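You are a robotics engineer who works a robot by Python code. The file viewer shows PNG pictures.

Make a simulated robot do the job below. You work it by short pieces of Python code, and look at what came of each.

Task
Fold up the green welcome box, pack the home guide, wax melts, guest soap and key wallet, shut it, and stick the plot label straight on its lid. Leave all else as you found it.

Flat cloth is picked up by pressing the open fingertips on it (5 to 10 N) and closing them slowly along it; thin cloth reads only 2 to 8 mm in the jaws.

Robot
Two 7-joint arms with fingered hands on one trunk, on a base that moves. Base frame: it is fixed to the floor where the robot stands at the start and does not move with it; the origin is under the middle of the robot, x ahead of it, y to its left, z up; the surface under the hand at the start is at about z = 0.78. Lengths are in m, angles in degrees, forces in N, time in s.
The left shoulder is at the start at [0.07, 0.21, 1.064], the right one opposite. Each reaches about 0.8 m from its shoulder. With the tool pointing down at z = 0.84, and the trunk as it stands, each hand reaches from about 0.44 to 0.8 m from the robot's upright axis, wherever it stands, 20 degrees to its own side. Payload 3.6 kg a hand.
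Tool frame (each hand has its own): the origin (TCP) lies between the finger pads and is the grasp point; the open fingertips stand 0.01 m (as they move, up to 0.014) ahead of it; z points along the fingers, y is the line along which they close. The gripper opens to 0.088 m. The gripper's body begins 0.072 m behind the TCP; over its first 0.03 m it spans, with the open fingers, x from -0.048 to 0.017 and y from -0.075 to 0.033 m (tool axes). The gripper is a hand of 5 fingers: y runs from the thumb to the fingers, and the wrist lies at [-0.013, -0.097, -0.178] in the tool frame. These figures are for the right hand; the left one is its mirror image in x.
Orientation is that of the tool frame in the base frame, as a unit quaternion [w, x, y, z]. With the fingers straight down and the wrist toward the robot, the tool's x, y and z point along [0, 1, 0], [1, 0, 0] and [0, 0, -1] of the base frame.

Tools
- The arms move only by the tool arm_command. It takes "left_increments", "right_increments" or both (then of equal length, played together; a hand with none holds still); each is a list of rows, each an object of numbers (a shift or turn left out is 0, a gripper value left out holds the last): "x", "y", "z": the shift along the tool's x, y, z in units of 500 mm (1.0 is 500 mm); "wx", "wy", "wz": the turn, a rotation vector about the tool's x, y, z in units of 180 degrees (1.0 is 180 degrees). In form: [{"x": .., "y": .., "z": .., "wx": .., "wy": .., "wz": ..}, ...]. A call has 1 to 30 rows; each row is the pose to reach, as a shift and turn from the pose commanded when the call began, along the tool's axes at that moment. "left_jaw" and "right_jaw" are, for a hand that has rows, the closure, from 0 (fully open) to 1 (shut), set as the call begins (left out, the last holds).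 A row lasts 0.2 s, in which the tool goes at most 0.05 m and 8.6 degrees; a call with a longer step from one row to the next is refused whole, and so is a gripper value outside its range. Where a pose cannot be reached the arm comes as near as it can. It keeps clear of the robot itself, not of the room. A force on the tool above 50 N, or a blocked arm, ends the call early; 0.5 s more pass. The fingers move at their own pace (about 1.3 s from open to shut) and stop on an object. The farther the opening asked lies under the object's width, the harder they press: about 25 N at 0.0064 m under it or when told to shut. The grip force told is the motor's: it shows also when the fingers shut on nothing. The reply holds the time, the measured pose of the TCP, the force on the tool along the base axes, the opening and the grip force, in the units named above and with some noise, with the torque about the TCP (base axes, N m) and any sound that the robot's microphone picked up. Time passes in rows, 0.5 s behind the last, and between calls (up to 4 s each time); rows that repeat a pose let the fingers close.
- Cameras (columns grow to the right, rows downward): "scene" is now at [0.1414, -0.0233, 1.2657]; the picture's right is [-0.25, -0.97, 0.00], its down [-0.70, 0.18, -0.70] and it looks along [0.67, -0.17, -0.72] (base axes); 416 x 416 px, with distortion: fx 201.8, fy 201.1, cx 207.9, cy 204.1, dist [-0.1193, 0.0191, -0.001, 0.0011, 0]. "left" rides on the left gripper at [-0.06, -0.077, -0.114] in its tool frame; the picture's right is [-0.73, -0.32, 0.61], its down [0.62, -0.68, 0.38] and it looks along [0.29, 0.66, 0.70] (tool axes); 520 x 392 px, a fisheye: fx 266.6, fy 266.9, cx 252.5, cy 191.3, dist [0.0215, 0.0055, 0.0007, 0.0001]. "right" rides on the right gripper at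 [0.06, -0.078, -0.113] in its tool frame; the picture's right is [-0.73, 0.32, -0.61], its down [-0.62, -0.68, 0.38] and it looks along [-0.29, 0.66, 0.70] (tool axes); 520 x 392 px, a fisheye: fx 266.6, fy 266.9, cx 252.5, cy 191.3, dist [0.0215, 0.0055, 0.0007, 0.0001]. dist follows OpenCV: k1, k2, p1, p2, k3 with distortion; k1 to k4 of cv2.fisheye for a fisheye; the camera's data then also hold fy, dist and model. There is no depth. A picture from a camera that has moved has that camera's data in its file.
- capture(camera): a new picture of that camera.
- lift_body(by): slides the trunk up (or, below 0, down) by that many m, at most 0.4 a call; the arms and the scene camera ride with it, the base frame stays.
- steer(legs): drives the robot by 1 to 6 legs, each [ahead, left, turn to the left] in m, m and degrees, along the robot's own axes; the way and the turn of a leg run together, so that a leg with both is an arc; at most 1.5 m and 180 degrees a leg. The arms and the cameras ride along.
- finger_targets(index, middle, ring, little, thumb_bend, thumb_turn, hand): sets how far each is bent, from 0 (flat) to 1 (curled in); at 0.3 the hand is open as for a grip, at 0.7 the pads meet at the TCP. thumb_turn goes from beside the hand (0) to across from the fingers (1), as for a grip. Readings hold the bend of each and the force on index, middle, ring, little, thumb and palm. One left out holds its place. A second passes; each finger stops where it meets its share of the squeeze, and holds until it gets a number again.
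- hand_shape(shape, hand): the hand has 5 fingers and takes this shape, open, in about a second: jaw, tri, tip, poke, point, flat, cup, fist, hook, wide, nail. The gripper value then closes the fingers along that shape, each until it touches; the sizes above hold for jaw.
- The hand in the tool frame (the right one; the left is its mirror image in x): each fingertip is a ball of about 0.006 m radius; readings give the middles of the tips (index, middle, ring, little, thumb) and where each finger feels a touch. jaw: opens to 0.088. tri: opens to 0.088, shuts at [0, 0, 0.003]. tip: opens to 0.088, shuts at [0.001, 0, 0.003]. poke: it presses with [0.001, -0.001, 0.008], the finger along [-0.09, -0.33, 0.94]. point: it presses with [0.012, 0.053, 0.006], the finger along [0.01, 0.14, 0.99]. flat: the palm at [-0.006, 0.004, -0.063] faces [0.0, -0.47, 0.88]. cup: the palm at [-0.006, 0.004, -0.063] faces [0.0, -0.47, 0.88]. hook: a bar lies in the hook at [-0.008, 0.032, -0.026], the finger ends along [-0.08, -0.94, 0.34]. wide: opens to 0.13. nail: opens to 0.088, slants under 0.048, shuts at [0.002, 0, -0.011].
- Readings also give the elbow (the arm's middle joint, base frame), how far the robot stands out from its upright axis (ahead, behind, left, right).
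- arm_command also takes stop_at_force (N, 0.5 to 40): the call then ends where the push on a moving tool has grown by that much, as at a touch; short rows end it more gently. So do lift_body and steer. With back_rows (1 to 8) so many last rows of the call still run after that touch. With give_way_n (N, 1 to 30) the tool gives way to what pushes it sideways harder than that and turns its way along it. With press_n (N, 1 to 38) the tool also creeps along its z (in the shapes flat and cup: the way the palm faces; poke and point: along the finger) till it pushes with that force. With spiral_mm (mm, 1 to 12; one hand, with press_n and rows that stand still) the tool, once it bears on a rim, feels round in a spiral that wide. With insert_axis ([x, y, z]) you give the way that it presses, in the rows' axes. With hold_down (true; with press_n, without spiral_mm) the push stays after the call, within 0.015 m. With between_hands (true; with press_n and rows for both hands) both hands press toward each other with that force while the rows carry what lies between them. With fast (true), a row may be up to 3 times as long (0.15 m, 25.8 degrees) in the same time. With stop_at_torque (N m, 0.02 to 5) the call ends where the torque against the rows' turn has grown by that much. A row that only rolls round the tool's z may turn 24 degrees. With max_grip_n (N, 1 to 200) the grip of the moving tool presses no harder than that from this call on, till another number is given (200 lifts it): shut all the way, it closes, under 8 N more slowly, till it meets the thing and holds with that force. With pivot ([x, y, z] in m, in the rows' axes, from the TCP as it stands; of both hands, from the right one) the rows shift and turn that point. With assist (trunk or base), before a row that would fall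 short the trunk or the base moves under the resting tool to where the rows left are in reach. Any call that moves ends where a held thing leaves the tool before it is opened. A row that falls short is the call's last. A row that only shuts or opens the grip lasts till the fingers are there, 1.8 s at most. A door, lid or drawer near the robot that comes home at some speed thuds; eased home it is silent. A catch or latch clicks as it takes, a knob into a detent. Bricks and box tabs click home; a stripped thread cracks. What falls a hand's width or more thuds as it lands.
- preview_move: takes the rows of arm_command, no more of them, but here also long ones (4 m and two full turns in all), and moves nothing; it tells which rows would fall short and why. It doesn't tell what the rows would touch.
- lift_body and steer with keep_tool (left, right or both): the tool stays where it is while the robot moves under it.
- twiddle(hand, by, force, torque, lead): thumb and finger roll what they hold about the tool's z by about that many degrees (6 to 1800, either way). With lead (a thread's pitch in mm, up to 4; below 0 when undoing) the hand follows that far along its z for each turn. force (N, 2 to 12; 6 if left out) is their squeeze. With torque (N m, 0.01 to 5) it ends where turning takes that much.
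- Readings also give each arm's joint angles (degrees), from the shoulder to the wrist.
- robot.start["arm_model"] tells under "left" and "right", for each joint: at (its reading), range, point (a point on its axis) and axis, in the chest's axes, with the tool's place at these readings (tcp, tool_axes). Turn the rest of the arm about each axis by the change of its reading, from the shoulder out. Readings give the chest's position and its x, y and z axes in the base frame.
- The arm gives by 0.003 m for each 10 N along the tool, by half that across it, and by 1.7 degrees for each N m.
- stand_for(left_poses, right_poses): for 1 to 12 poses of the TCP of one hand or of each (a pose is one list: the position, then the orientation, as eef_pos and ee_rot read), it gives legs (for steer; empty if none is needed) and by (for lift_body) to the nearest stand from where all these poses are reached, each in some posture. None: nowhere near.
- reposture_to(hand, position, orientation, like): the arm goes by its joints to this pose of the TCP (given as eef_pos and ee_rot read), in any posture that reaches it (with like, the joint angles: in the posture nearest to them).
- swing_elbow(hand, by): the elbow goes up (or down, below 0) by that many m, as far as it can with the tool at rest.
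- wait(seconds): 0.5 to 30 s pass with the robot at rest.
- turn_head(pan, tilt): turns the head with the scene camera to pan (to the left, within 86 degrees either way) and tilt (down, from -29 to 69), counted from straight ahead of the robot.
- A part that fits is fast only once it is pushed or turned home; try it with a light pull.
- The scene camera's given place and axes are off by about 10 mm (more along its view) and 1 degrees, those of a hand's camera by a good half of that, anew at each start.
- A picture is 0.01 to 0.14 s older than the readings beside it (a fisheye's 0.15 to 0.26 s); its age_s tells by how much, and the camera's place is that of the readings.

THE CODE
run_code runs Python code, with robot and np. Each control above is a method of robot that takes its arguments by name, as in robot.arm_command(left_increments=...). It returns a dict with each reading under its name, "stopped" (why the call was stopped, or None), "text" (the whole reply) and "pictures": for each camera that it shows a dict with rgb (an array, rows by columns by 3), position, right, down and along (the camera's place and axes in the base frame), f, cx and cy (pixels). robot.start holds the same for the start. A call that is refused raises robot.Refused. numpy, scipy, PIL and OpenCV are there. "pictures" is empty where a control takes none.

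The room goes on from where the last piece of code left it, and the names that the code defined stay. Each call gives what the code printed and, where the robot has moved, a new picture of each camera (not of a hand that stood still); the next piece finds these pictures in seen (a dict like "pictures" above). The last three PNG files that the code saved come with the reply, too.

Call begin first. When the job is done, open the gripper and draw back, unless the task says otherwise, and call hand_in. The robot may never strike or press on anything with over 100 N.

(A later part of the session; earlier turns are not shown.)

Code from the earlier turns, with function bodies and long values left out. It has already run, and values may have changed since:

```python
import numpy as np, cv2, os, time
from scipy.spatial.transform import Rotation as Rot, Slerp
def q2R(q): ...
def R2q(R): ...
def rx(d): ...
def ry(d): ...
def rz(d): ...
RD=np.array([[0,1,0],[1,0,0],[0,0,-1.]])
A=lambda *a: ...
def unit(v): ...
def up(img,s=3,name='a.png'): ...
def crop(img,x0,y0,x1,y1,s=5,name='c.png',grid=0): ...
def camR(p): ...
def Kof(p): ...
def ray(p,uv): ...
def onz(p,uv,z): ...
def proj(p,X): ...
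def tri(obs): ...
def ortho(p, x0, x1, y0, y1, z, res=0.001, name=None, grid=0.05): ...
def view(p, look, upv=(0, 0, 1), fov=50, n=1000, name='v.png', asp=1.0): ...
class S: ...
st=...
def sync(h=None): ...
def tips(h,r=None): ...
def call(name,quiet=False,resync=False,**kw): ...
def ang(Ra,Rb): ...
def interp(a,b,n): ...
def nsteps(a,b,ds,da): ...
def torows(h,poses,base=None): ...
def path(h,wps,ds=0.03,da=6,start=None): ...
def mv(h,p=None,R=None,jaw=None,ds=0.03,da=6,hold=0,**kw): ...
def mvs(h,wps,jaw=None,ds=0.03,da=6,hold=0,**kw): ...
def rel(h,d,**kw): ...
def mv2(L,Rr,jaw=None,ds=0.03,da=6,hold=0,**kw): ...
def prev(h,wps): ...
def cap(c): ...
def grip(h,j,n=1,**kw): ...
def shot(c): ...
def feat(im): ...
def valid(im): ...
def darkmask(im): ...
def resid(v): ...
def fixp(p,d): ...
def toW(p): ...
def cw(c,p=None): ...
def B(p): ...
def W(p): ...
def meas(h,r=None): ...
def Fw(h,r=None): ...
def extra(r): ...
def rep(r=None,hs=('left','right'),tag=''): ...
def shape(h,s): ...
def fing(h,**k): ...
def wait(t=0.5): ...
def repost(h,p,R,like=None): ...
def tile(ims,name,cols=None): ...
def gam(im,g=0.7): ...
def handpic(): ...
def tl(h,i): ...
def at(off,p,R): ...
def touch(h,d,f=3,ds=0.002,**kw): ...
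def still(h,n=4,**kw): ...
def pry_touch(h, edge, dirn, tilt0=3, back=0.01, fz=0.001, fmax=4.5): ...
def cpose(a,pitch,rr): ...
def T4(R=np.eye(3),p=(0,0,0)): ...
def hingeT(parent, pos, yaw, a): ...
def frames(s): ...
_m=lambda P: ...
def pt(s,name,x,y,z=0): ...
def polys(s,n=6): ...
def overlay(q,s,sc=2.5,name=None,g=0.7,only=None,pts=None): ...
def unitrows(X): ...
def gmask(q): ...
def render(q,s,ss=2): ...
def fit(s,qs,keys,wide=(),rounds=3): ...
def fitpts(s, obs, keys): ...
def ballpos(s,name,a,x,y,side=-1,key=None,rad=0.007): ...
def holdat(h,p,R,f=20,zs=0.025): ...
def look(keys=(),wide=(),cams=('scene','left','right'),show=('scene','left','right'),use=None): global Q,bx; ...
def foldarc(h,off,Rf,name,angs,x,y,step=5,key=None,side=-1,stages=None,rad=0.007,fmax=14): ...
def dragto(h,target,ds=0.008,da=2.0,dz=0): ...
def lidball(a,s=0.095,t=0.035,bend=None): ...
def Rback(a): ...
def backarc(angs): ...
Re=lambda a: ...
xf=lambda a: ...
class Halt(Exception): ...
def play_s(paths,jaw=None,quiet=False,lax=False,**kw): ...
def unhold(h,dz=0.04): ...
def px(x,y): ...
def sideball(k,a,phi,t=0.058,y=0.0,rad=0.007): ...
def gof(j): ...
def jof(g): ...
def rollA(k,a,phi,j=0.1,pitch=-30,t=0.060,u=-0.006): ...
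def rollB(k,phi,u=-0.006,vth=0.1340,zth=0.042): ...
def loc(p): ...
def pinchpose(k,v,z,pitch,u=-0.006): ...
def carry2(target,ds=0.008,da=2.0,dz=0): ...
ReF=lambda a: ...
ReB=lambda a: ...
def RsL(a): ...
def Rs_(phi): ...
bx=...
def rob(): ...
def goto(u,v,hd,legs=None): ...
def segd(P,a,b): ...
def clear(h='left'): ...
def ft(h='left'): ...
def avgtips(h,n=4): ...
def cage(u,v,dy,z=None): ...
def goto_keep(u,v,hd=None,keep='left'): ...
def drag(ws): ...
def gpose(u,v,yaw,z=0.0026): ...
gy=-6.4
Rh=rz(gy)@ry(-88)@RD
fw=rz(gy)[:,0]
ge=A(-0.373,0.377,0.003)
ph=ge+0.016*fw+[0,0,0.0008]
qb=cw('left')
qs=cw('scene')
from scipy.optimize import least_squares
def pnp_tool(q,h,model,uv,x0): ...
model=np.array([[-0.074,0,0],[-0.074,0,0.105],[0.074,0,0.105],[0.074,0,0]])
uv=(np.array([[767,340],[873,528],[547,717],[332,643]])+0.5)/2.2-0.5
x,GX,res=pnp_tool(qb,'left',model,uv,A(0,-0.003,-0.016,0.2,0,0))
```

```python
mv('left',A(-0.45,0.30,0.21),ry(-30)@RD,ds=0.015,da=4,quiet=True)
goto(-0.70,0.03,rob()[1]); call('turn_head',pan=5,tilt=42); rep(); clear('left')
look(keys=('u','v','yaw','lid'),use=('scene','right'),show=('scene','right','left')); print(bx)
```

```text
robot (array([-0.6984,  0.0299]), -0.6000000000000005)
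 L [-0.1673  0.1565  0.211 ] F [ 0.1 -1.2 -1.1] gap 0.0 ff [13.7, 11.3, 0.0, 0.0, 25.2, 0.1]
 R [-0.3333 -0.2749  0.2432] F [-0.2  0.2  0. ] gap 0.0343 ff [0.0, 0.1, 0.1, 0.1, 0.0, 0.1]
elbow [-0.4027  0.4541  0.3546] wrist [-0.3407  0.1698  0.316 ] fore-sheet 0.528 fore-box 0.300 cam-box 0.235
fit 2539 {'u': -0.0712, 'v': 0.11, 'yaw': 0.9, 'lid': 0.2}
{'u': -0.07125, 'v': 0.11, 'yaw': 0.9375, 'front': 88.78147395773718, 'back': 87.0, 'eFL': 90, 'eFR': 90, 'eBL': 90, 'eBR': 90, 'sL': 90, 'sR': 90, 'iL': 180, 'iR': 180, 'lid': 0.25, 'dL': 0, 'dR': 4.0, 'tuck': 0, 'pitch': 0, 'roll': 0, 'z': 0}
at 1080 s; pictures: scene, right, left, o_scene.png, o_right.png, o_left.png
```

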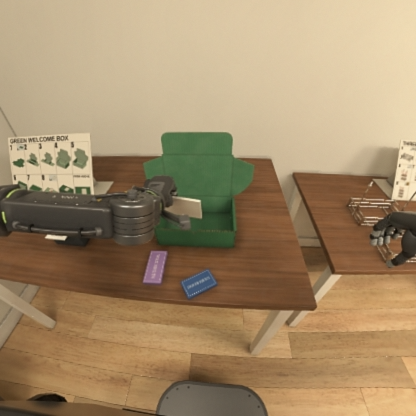

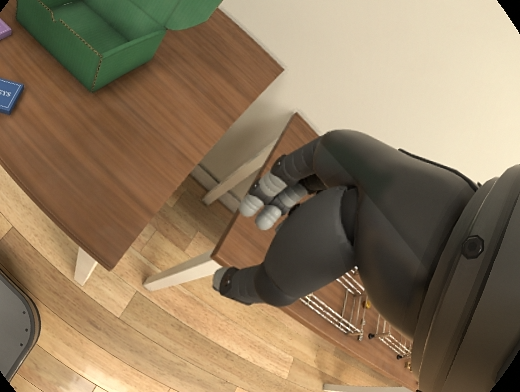

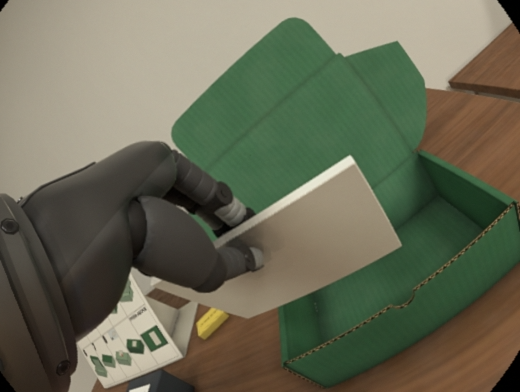

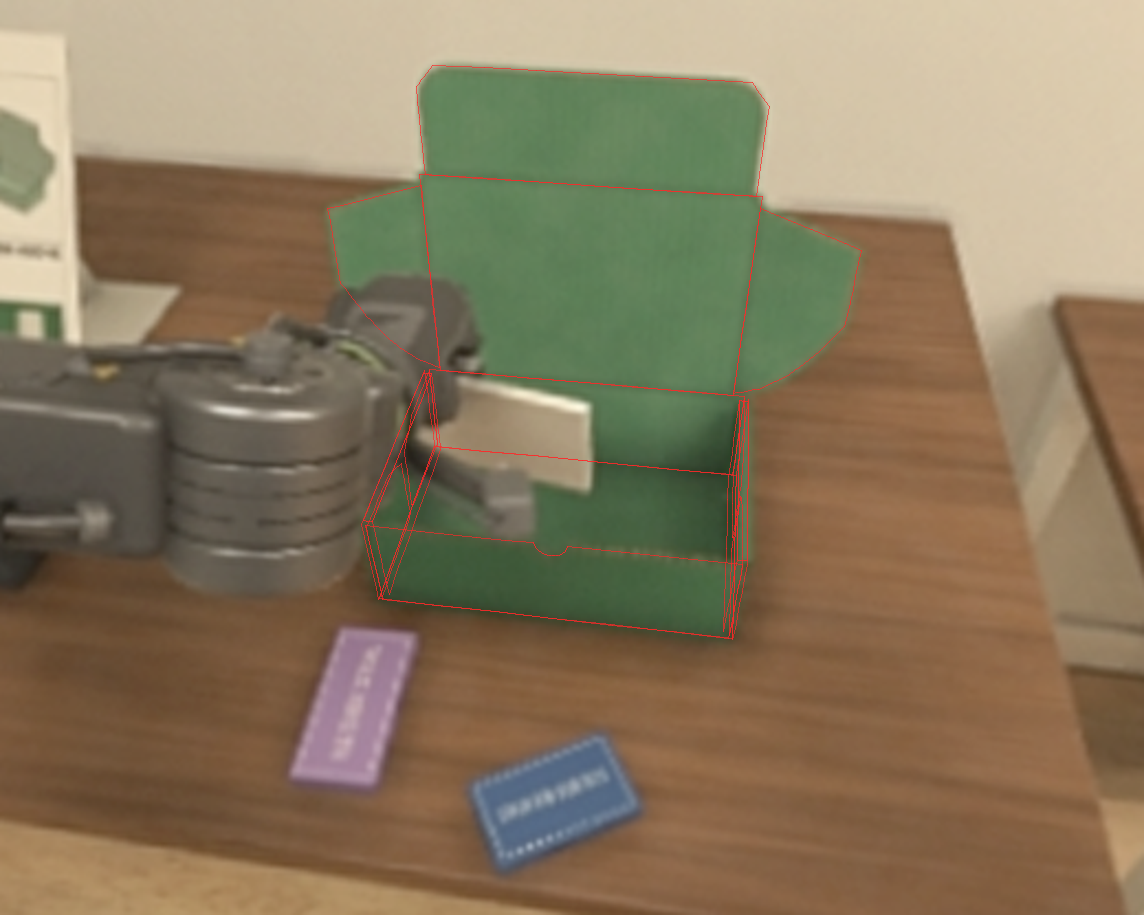

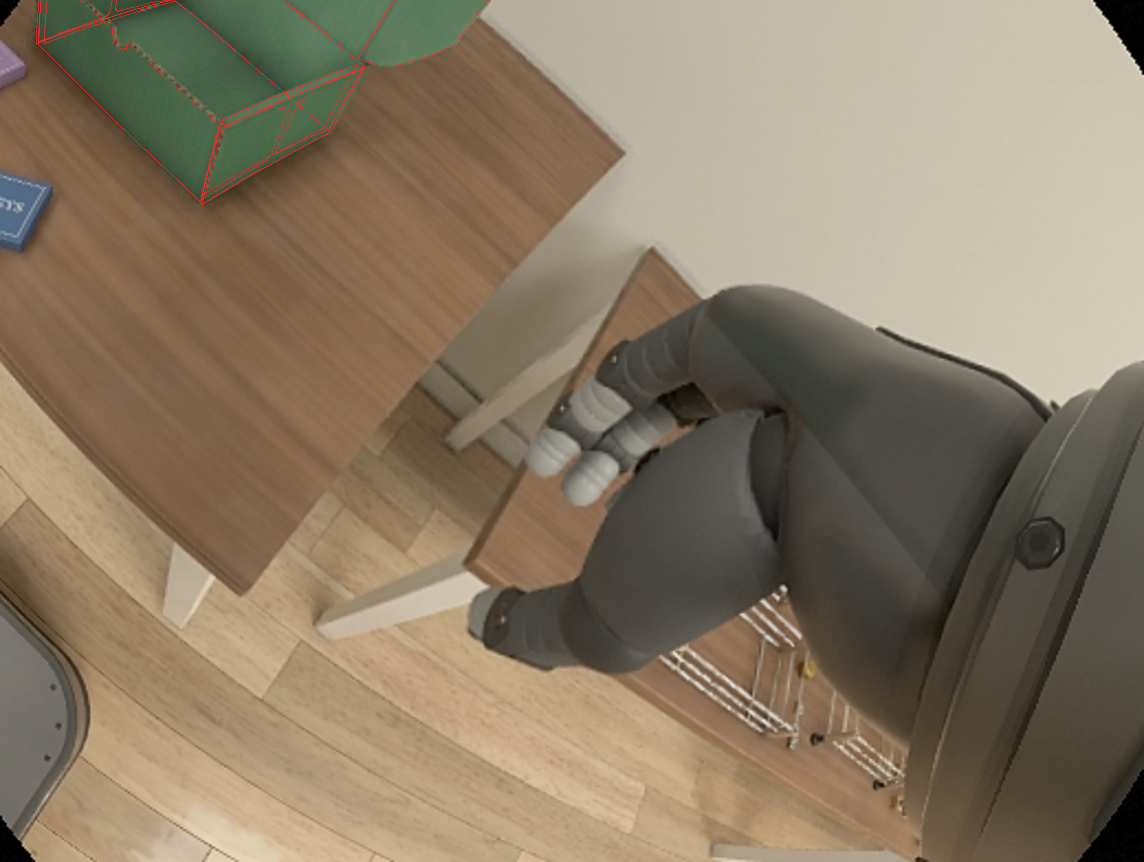

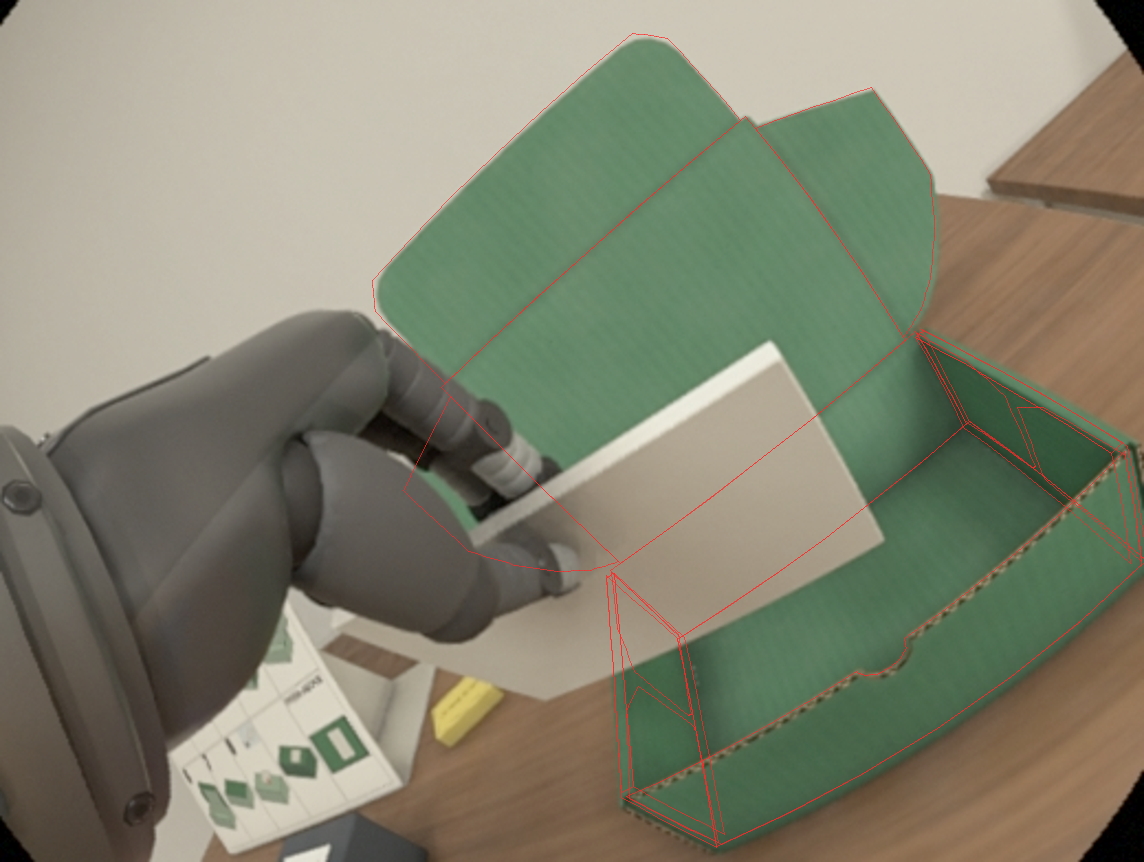

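```python
uv=(np.array([[779,359],[884,539],[548,699]])+0.5)/2.2-0.5
x2,GX,res=pnp_tool(Q['left'],'left',model[:3],uv,x); print(x2[:3],np.degrees(x2[3:]),GX,res)
Rgt=Rot.from_rotvec(x2[3:]).as_matrix(); far=x2[:3]+Rgt@A(0,0,0.105)
def bxp(u,v,z): return A(bx['u'],bx['v'],0)+rz(bx['yaw'])@A(u,v,z)
def gplace(u,z,tilt): 
    R=rz(bx['yaw'])@ry(-(90-tilt))@RD@Rgt.T
    return at(far,bxp(u,0,z),R)
w1=gplace(0.02,0.10,66); w2=gplace(0.055,0.02,66); print(w1[0],w2[0]); print(prev('left',[w1,w2,gplace(0.06,0.003,58)]))
mvs('left',[w1,w2],ds=0.012,da=3,hold=2); clear('left')
look(show=('scene','left'))
```

```text
[-0.0016 -0.002  -0.0156] [8.135  1.0095 6.8292] [[-0.075  -0.0109 -0.0149]
 [-0.0723 -0.0256  0.089 ]
 [ 0.0746 -0.0079  0.0876]] [-0. -0.  0. -0.  0.  0.]
[-0.0841  0.1114  0.1836] [-0.0491  0.112   0.1036]
every row is in reach
 L [-0.0492  0.1129  0.1033] F [-0.1 -0.8 -0.1] gap 0.0 ff [14.1, 10.6, 0.1, 0.1, 25.0, 0.1]
elbow [-0.349   0.3646  0.2937] wrist [-0.2271  0.113   0.2013] fore-sheet 0.477 fore-box 0.142 cam-box 0.084
at 1084 s; pictures: scene, left, o_scene.png, o_left.png
```

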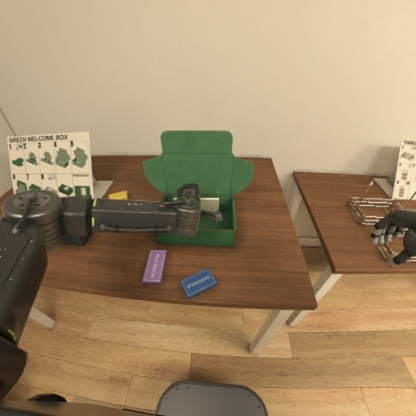

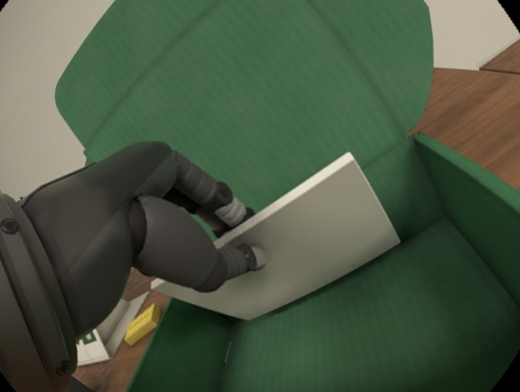

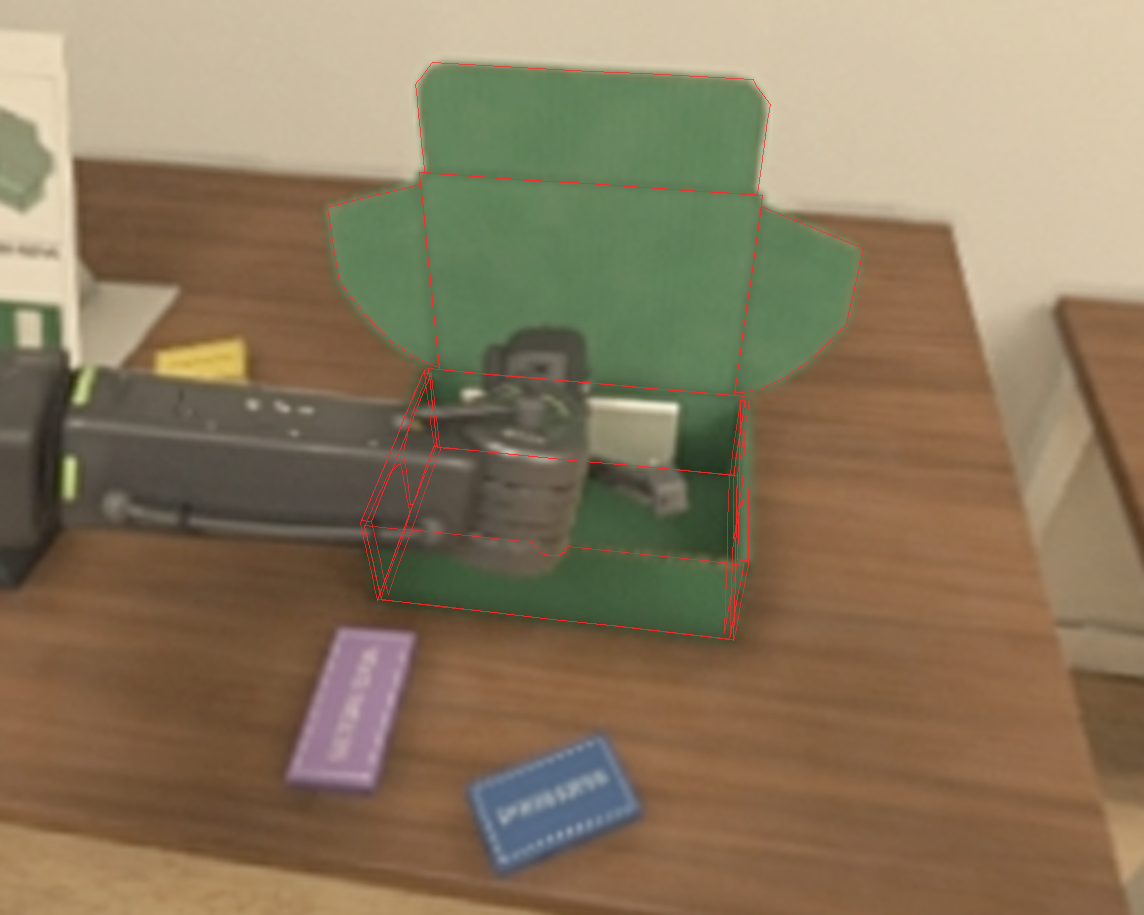

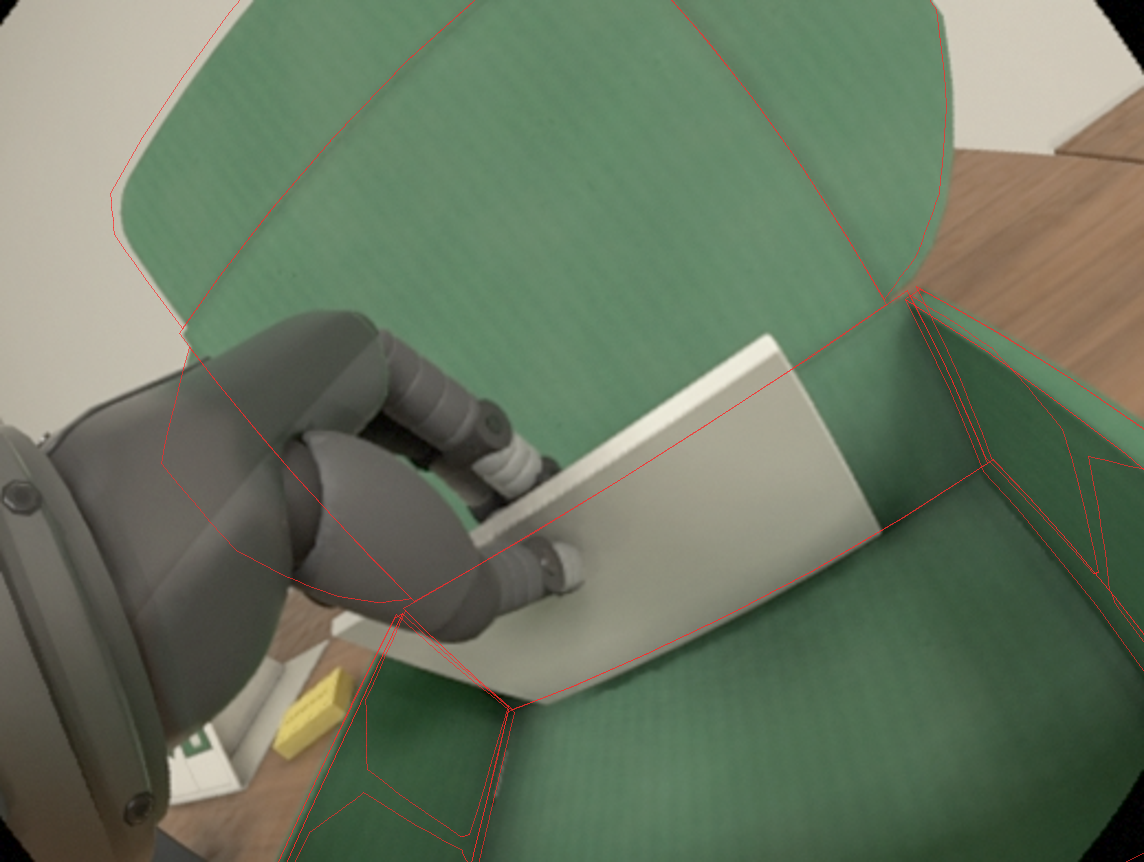

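```python
mv('left',*gplace(0.058,0.008,69),ds=0.005,hold=1,quiet=True)
r=touch('left',[0,0,-0.008],1.5); print(meas('left')[0])
for j in (0.8,0.6,0.4,0.2,0.0):
    grip('left',j,2,lax=True,quiet=True); e=extra(st.r); print(j,st.r['left_finger forces'],Fw('left').round(1),e)
qb=cw('left'); up(gam(qb['rgb']),2.2,'a.png'); print([loc(t) for t in tips('left')])
```

```text
L [-0.0425  0.1122  0.0857] F [0.1 0.3 0.6] gap 0.0 ff [14.0, 10.8, 0.1, 0.1, 25.0, 0.0]
   >> stopped in row 4 (left hand): the force on the tool changed by as much as was asked; the commanded pose now lies on the row's line, as far along as the tool got
[-0.0425  0.1122  0.0857]
0.8 [0.0, 0.1, 0.1, 0.0, 0.2, 0.0] [-0.8 -0.2 -0.4] 
0.6 [0.0, 0.1, 0.0, 0.1, 0.2, 0.0] [-0.6 -0.4  0. ] 
0.4 [0.1, 0.0, 0.0, 0.1, 0.2, 0.0] [-0.4  0.2 -0.8] 
0.2 [0.0, 0.0, 0.0, 0.0, 0.3, 0.0] [ 0.8  0.2 -0.2] 
0.0 [0.0, 0.1, 0.1, 0.0, 0.3, 0.0] [0.1 1.  0.4] 
[array([0.0729, 0.0011, 0.1081]), array([0.0738, 0.0145, 0.1061]), array([-0.0008,  0.0219,  0.1212]), array([-0.0059,  0.0313,  0.1254]), array([-0.0141, -0.005 ,  0.0596])]
at 1092 s; pictures: scene, left, a.png
```

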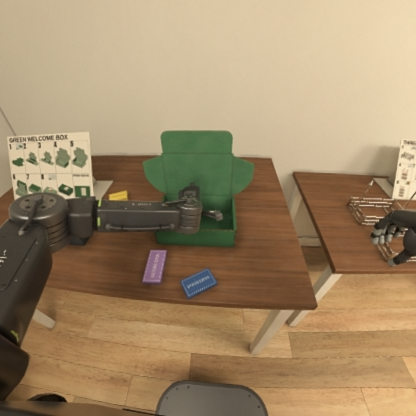

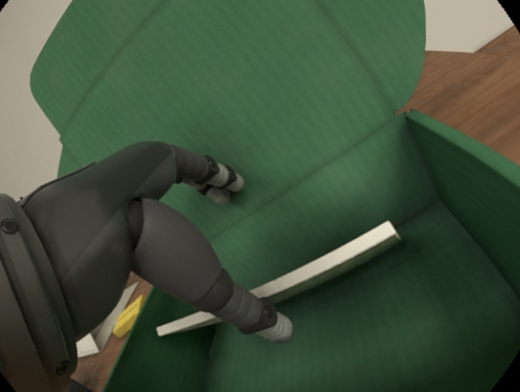

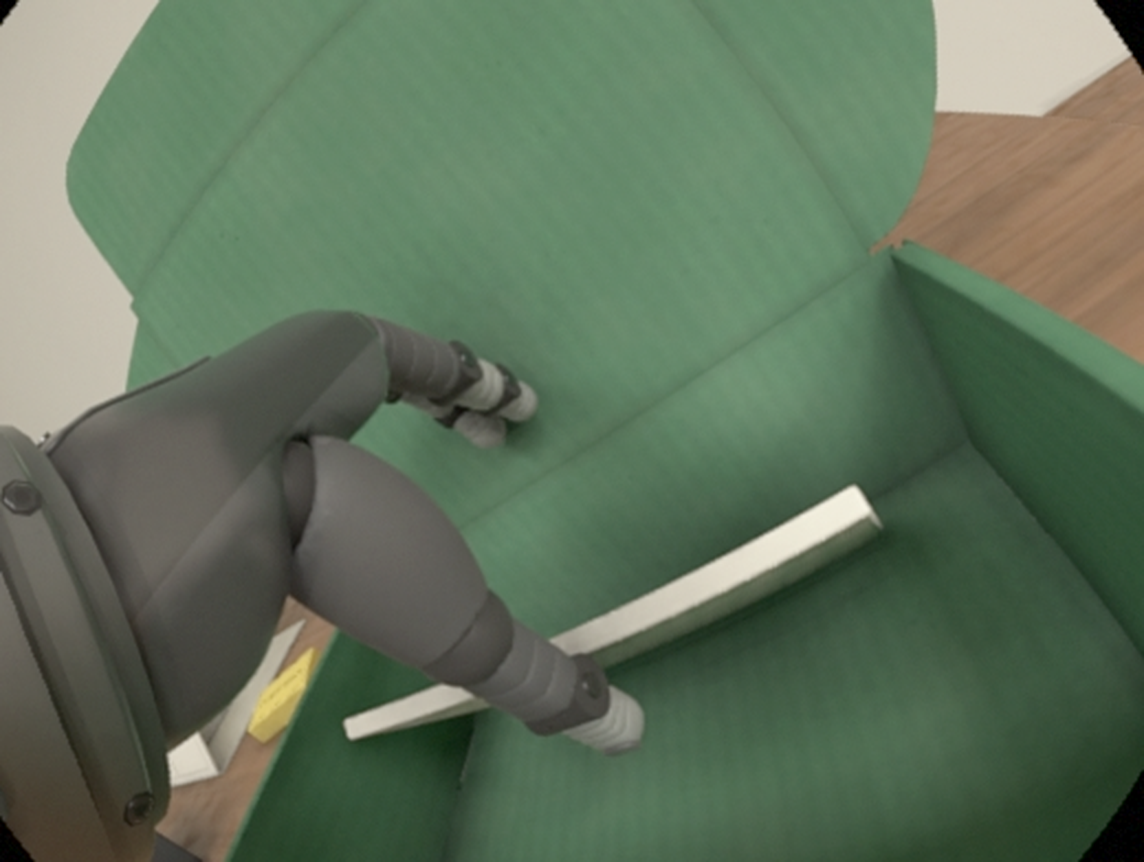

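```python
sync('left'); tb=ft()[4]
w=[at(tb,bxp(-0.026,-0.003,0.048),rz(bx['yaw'])@ry(-15)@RD),at(tb,bxp(-0.038,-0.003,0.032),rz(bx['yaw'])@ry(-3)@RD),at(tb,bxp(-0.046,-0.003,0.022),rz(bx['yaw'])@ry(0)@RD)]
print(prev('left',w))
mvs('left',w,ds=0.004,da=2,stop_at_force=3); rep(hs=['left'])
qb=cw('left'); up(gam(qb['rgb']),2.2,'a.png'); print([loc(t) for t in tips('left')])
```

```text
every row is in reach
 L [-0.0656  0.1084  0.0251] F [-0.3 -1.  -0.2] gap 0.0802 ff [0.1, 0.1, 0.1, 0.1, 0.1, 0.0]
[array([ 0.0543, -0.0082,  0.0237]), array([0.0558, 0.0052, 0.0216]), array([-0.0008,  0.019 ,  0.0711]), array([-0.0021,  0.0286,  0.0773]), array([-0.0443, -0.0015,  0.0239])]
at 1097 s; pictures: scene, left, a.png
```

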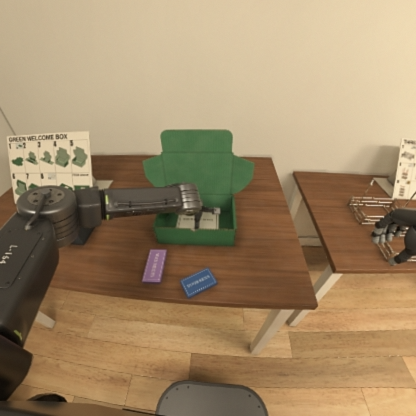

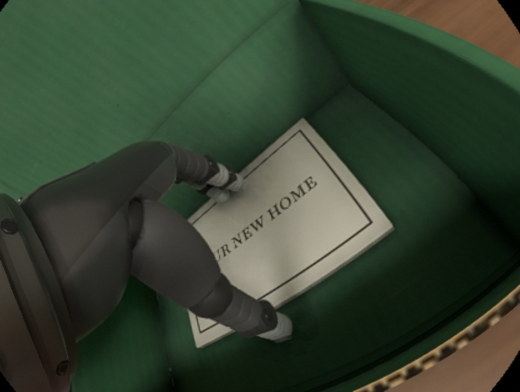

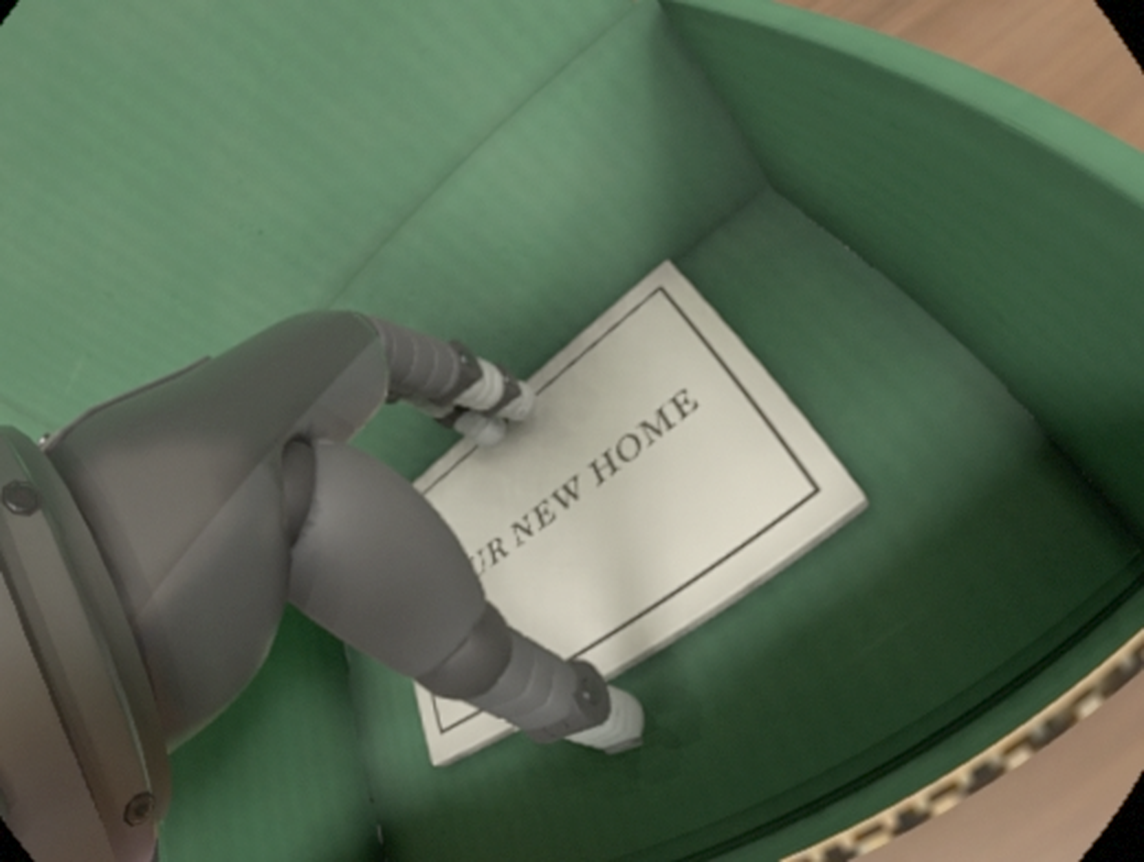

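```python
sync('left'); rel('left',[0.004,0,0.10],ds=0.015,quiet=True)
qb=cw('left'); ortho(qb,-0.18,0.03,-0.03,0.25,0.0085,0.0003,'g1.png',grid=0.02)
shape('left','jaw')
Rw=rz(2.3-90)@RD
print(prev('left',[(A(-0.17,0.19,0.13),rz(-45)@RD),(A(-0.25,0.218,0.07),Rw),(A(-0.25,0.218,0.011),Rw)]))
mvs('left',[(A(-0.17,0.19,0.13),rz(-45)@RD),(A(-0.26,0.218,0.11),rz(-75)@RD),(A(-0.26,0.218,0.05),Rw)],jaw=0.15,hold=2); clear('left')
qb=cw('left'); ortho(qb,-0.37,-0.14,0.02,0.3,0.016,0.0003,'g2.png',grid=0.02)
```

```text
every row is in reach
 L [-0.2597  0.2193  0.0482] F [ 1.  -1.2  0.7] gap 0.0723 ff [0.0, 0.1, 0.0, 0.0, 0.1, 0.0]
elbow [-0.4651  0.5025  0.3004] wrist [-0.2497  0.3171  0.226 ] fore-sheet 0.400 fore-box 0.193 cam-box 0.196
at 1106 s; pictures: scene, left, g1.png, g2.png
```

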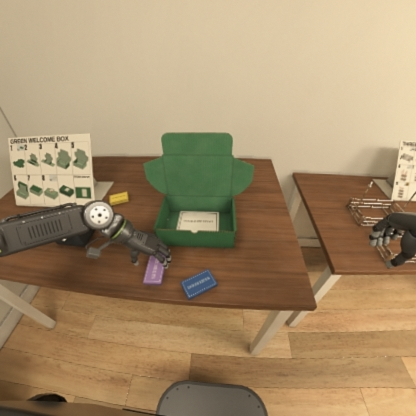

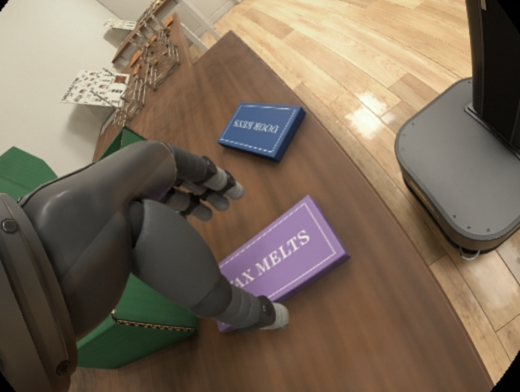

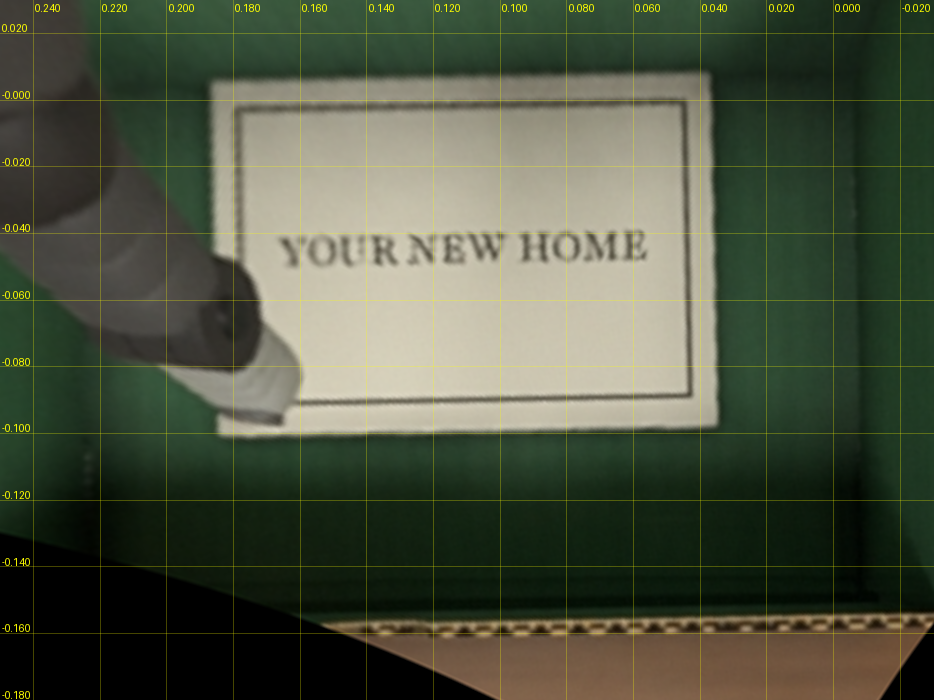

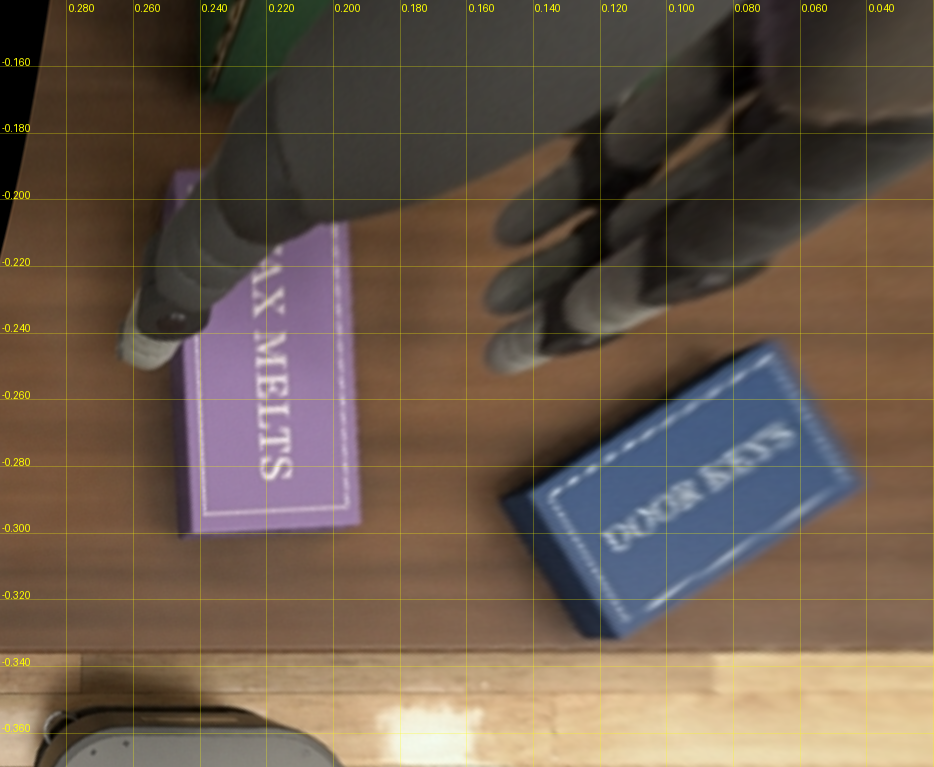

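```python
Rw=rz(2.5-90)@RD; pw=A(-0.245-0.005,0.219,0.011)
mv('left',pw+[0,0,0.02],Rw,ds=0.015,quiet=True,max_grip_n=12); mv('left',pw,Rw,ds=0.006,hold=1,quiet=True)
grip('left',1.0,4)
rel('left',[0,0,0.11],ds=0.015,hold=1)
goto(-0.625,0.03,rob()[1])
Rb=rz(bx['yaw']-91)@RD; pb=A(-0.060,0.147,0.0195)
print(prev('left',[(pb+[0,0,0.10],Rb),(pb,Rb)]))
mv('left',pb+[0,0,0.10],Rb,ds=0.02,quiet=True); mv('left',pb+[0,0,0.012],Rb,ds=0.012,hold=1); clear('left')
```

```text
L [-0.2507  0.2188  0.0099] F [ 0.9 -0.2  0.1] gap 0.047 ff [6.4, 3.0, 1.5, 0.0, 10.8, 0.0]
 L [-0.2503  0.219   0.1197] F [ 0.5  0.4 -0.8] gap 0.0456 ff [6.3, 3.6, 2.0, 0.1, 11.9, 0.0]
robot (array([-0.6235,  0.0299]), -0.5)
every row is in reach
 L [-0.0598  0.1467  0.0331] F [-0.3 -0.4 -0.8] gap 0.0458 ff [6.2, 3.0, 2.0, 0.0, 11.3, 0.0]
elbow [-0.2914  0.3962  0.2694] wrist [-0.0482  0.2434  0.2113] fore-sheet 0.330 fore-box 0.068 cam-box 0.067
at 1118 s; pictures: scene, right, left
```

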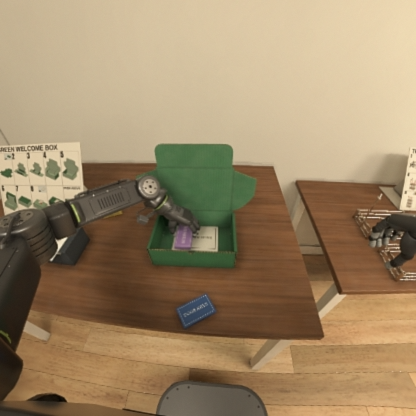

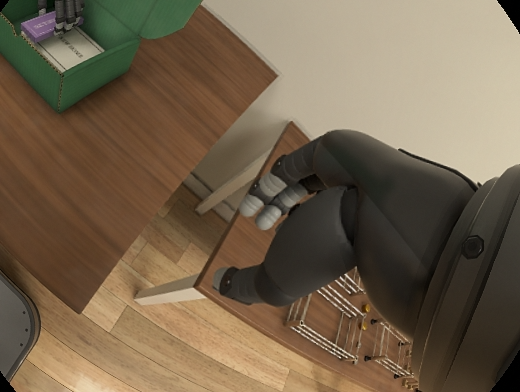

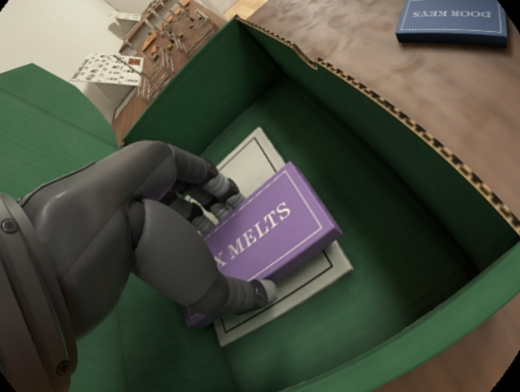

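```python
r=touch('left',[0,0,-0.02],2.0)
grip('left',0.3,4); sync('left')
rel('left',[-0.005,0,0.105],ds=0.015,quiet=True)
qb=cw('left'); ortho(qb,-0.18,0.03,-0.03,0.25,0.0245,0.0003,'g1.png',grid=0.02)
mvs('left',[(A(-0.10,0.28,0.125),rz(-60)@RD),(A(-0.06,0.42,0.10),rz(0)@RD)],jaw=0.1,hold=2); clear('left')
qa=cw('left'); ortho(qa,-0.02,0.16,0.38,0.56,0.02,0.0002,'g2.png',grid=0.02)
```

```text
L [-0.0617  0.1473  0.0182] F [0.7 0.3 0.2] gap 0.0462 ff [5.9, 3.3, 1.7, 0.0, 10.9, 0.0]
   >> stopped in row 10 (left hand): the force on the tool changed by as much as was asked; the commanded pose now lies on the row's line, as far along as the tool got
 L [-0.0617  0.1473  0.0181] F [ 0.3  0.1 -0.3] gap 0.0619 ff [0.0, 0.0, 0.0, 0.0, 0.0, 0.1]
 L [-0.059   0.4208  0.1009] F [ 0.5  0.2 -0.4] gap 0.08 ff [0.1, 0.0, 0.0, 0.0, 0.1, 0.1]
elbow [-0.4336  0.5218  0.3237] wrist [-0.1552  0.4343  0.2793] fore-sheet 0.289 fore-box 0.233 cam-box 0.167
at 1128 s; pictures: scene, left, g1.png, g2.png
```

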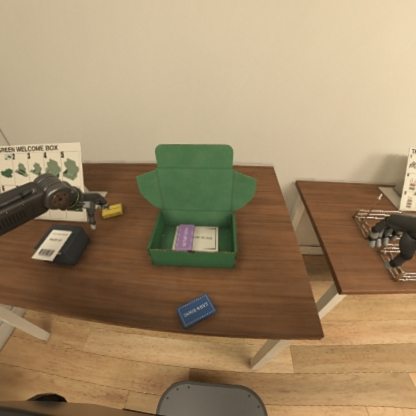

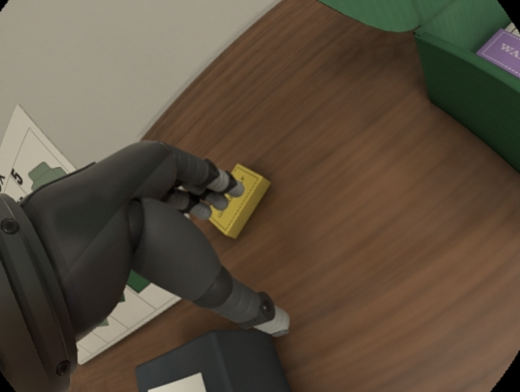

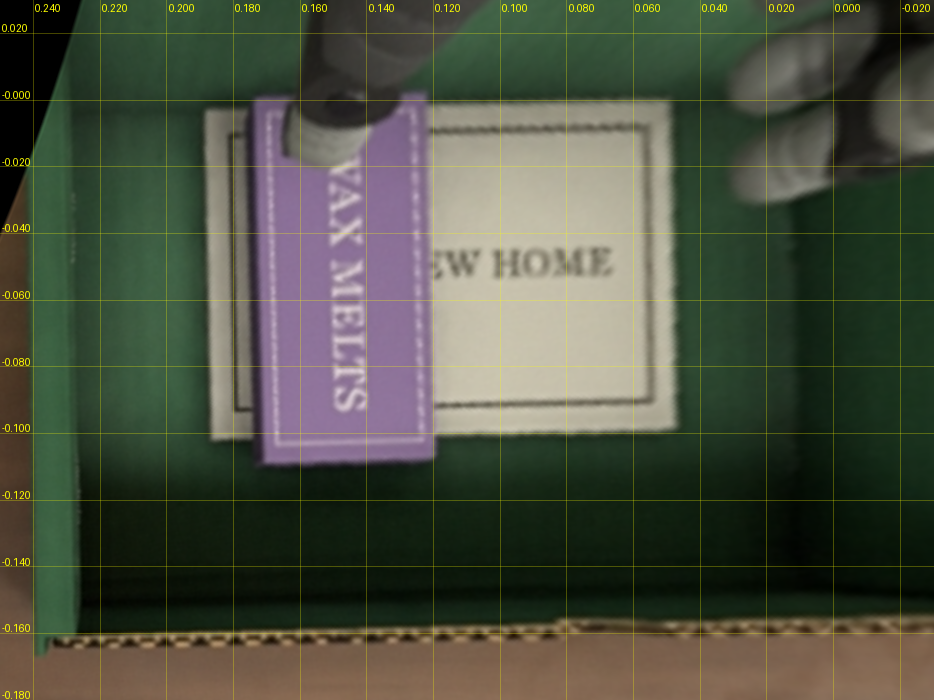

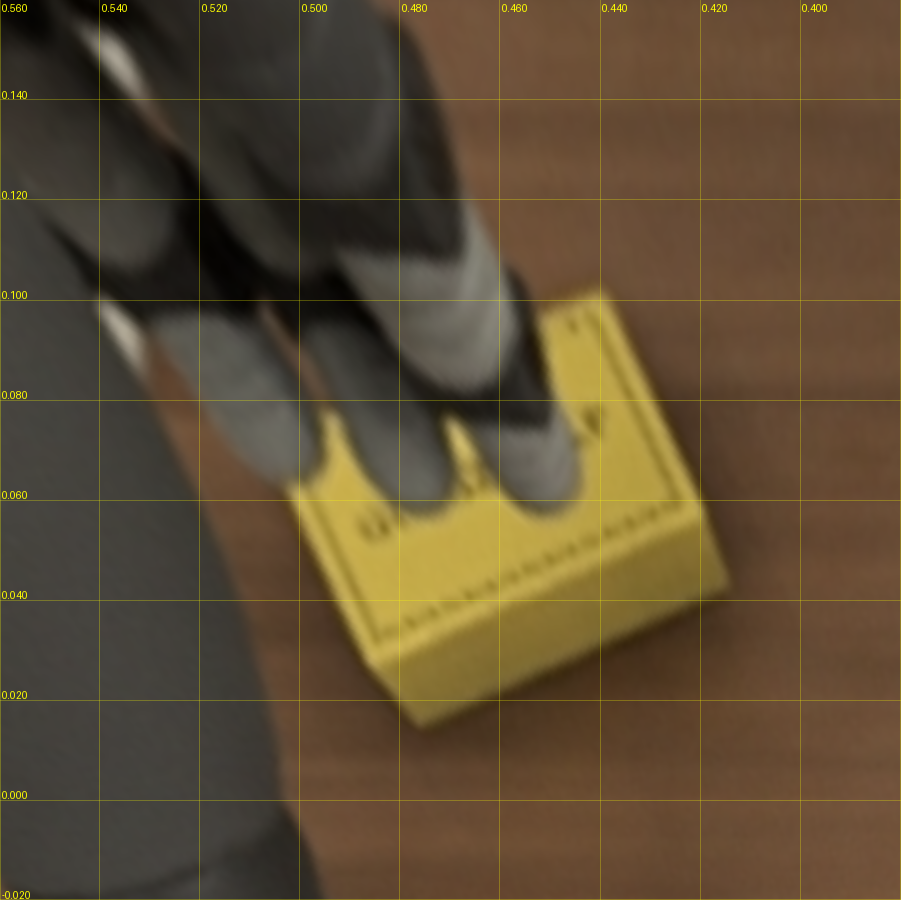

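```python
goto_keep(-0.585,0.11)
Rs=rz(24.5)@RD; ps=A(0.0675,0.4645,0.011)-0.005*Rs[:,0]
print(prev('left',[(ps+[0,0,0.04],Rs),(ps,Rs)]))
mv('left',ps+[-0.01,-0.005,0.045],Rs,jaw=0.17,hold=2); clear('left')
qb=cw('left'); ortho(qb,-0.02,0.16,0.38,0.56,0.017,0.0002,'g2.png',grid=0.02)
```

```text
robot (array([-0.5855,  0.1141]), -0.40000000000000036)
every row is in reach
 L [0.0608 0.4539 0.0567] F [ 0.1  0.6 -0.2] gap 0.0732 ff [0.0, 0.0, 0.0, 0.1, 0.0, 0.0]
elbow [-0.2978  0.5376  0.3013] wrist [-0.0325  0.4262  0.235 ] fore-sheet 0.182 fore-box 0.144 cam-box 0.074
at 1133 s; pictures: scene, right, left, g2.png
```

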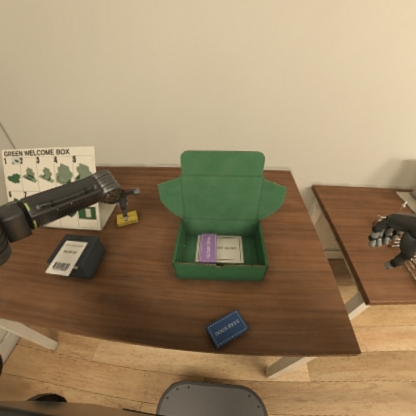

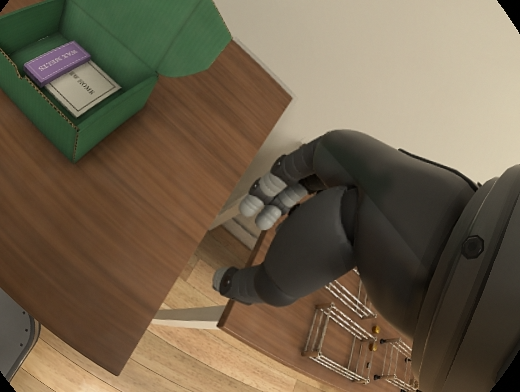

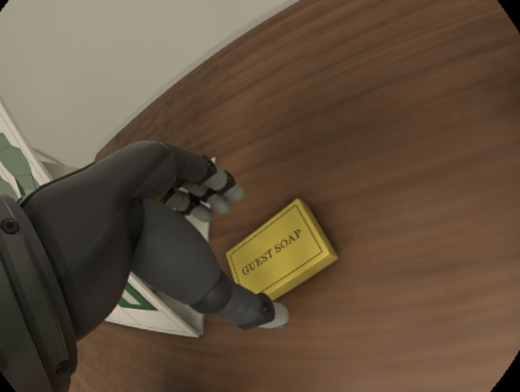

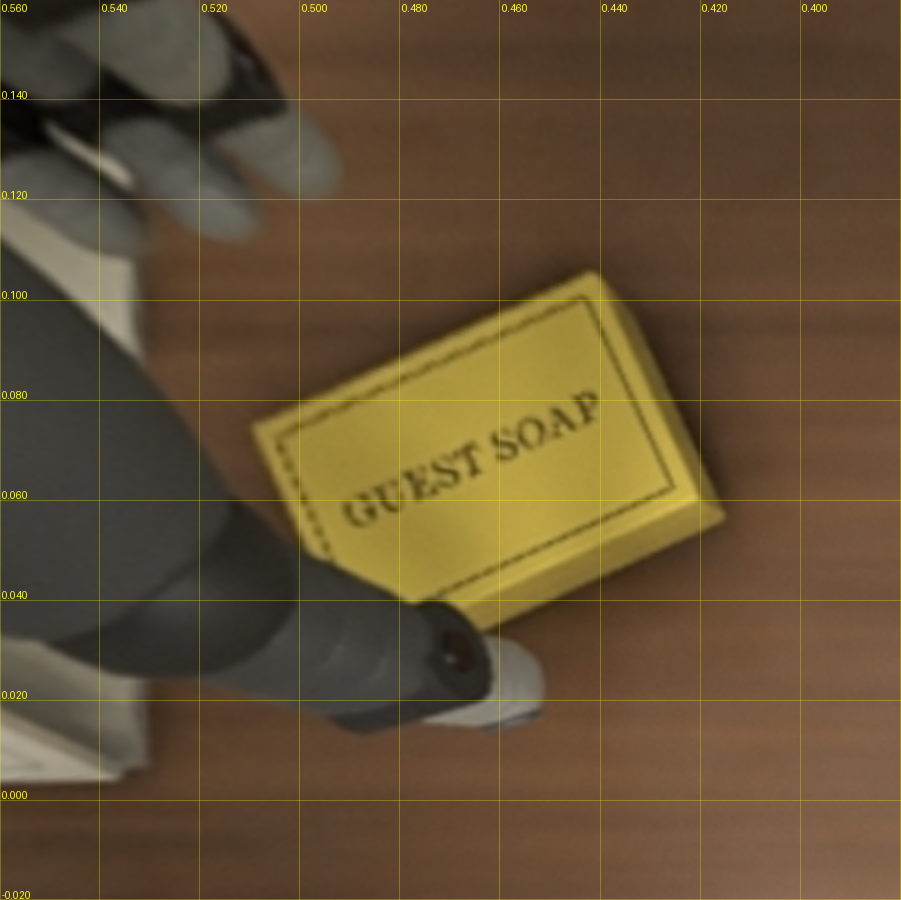

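```python
ps=A(0.068,0.465,0.0115)-0.005*Rs[:,0]
mv('left',ps+[0,0,0.022],Rs,ds=0.015,quiet=True); mv('left',ps,Rs,ds=0.006,hold=1,quiet=True)
grip('left',1.0,4)
rel('left',[0,0,0.03],ds=0.008,hold=1)
Rb=rz(bx['yaw'])@RD; pb=A(-0.042,0.076-0.005,0.020)
w=[(A(-0.02,0.42,0.08),rz(10)@RD),(A(-0.08,0.35,0.125),Rb),(A(-0.07,0.10,0.125),Rb),(pb+[0,0,0.09],Rb),(pb+[0,0,0.015],Rb)]
print(prev('left',w))
mvs('left',w[:4],ds=0.02,quiet=True); mv('left',*w[4],ds=0.012,hold=2); clear('left')
qb=cw('left'); ortho(qb,-0.18,0.03,-0.03,0.25,0.0245,0.0003,'g1.png',grid=0.02)
```

```text
L [0.071  0.4595 0.0112] F [0.2 0.1 0.2] gap 0.0431 ff [6.6, 3.1, 1.8, 0.1, 11.4, 0.0]
 L [0.0709 0.4597 0.0407] F [ 0.4  0.2 -0.8] gap 0.0426 ff [6.1, 3.1, 1.9, 0.3, 11.2, 0.1]
every row is in reach
 L [-0.0403  0.0693  0.0336] F [ 0.2  0.3 -0.6] gap 0.0424 ff [6.4, 3.2, 1.8, 0.3, 11.3, 0.0]
elbow [-0.2056  0.3336  0.349 ] wrist [-0.1375  0.081   0.2116] fore-sheet 0.403 fore-box 0.133 cam-box 0.070
at 1146 s; pictures: scene, left, g1.png
```

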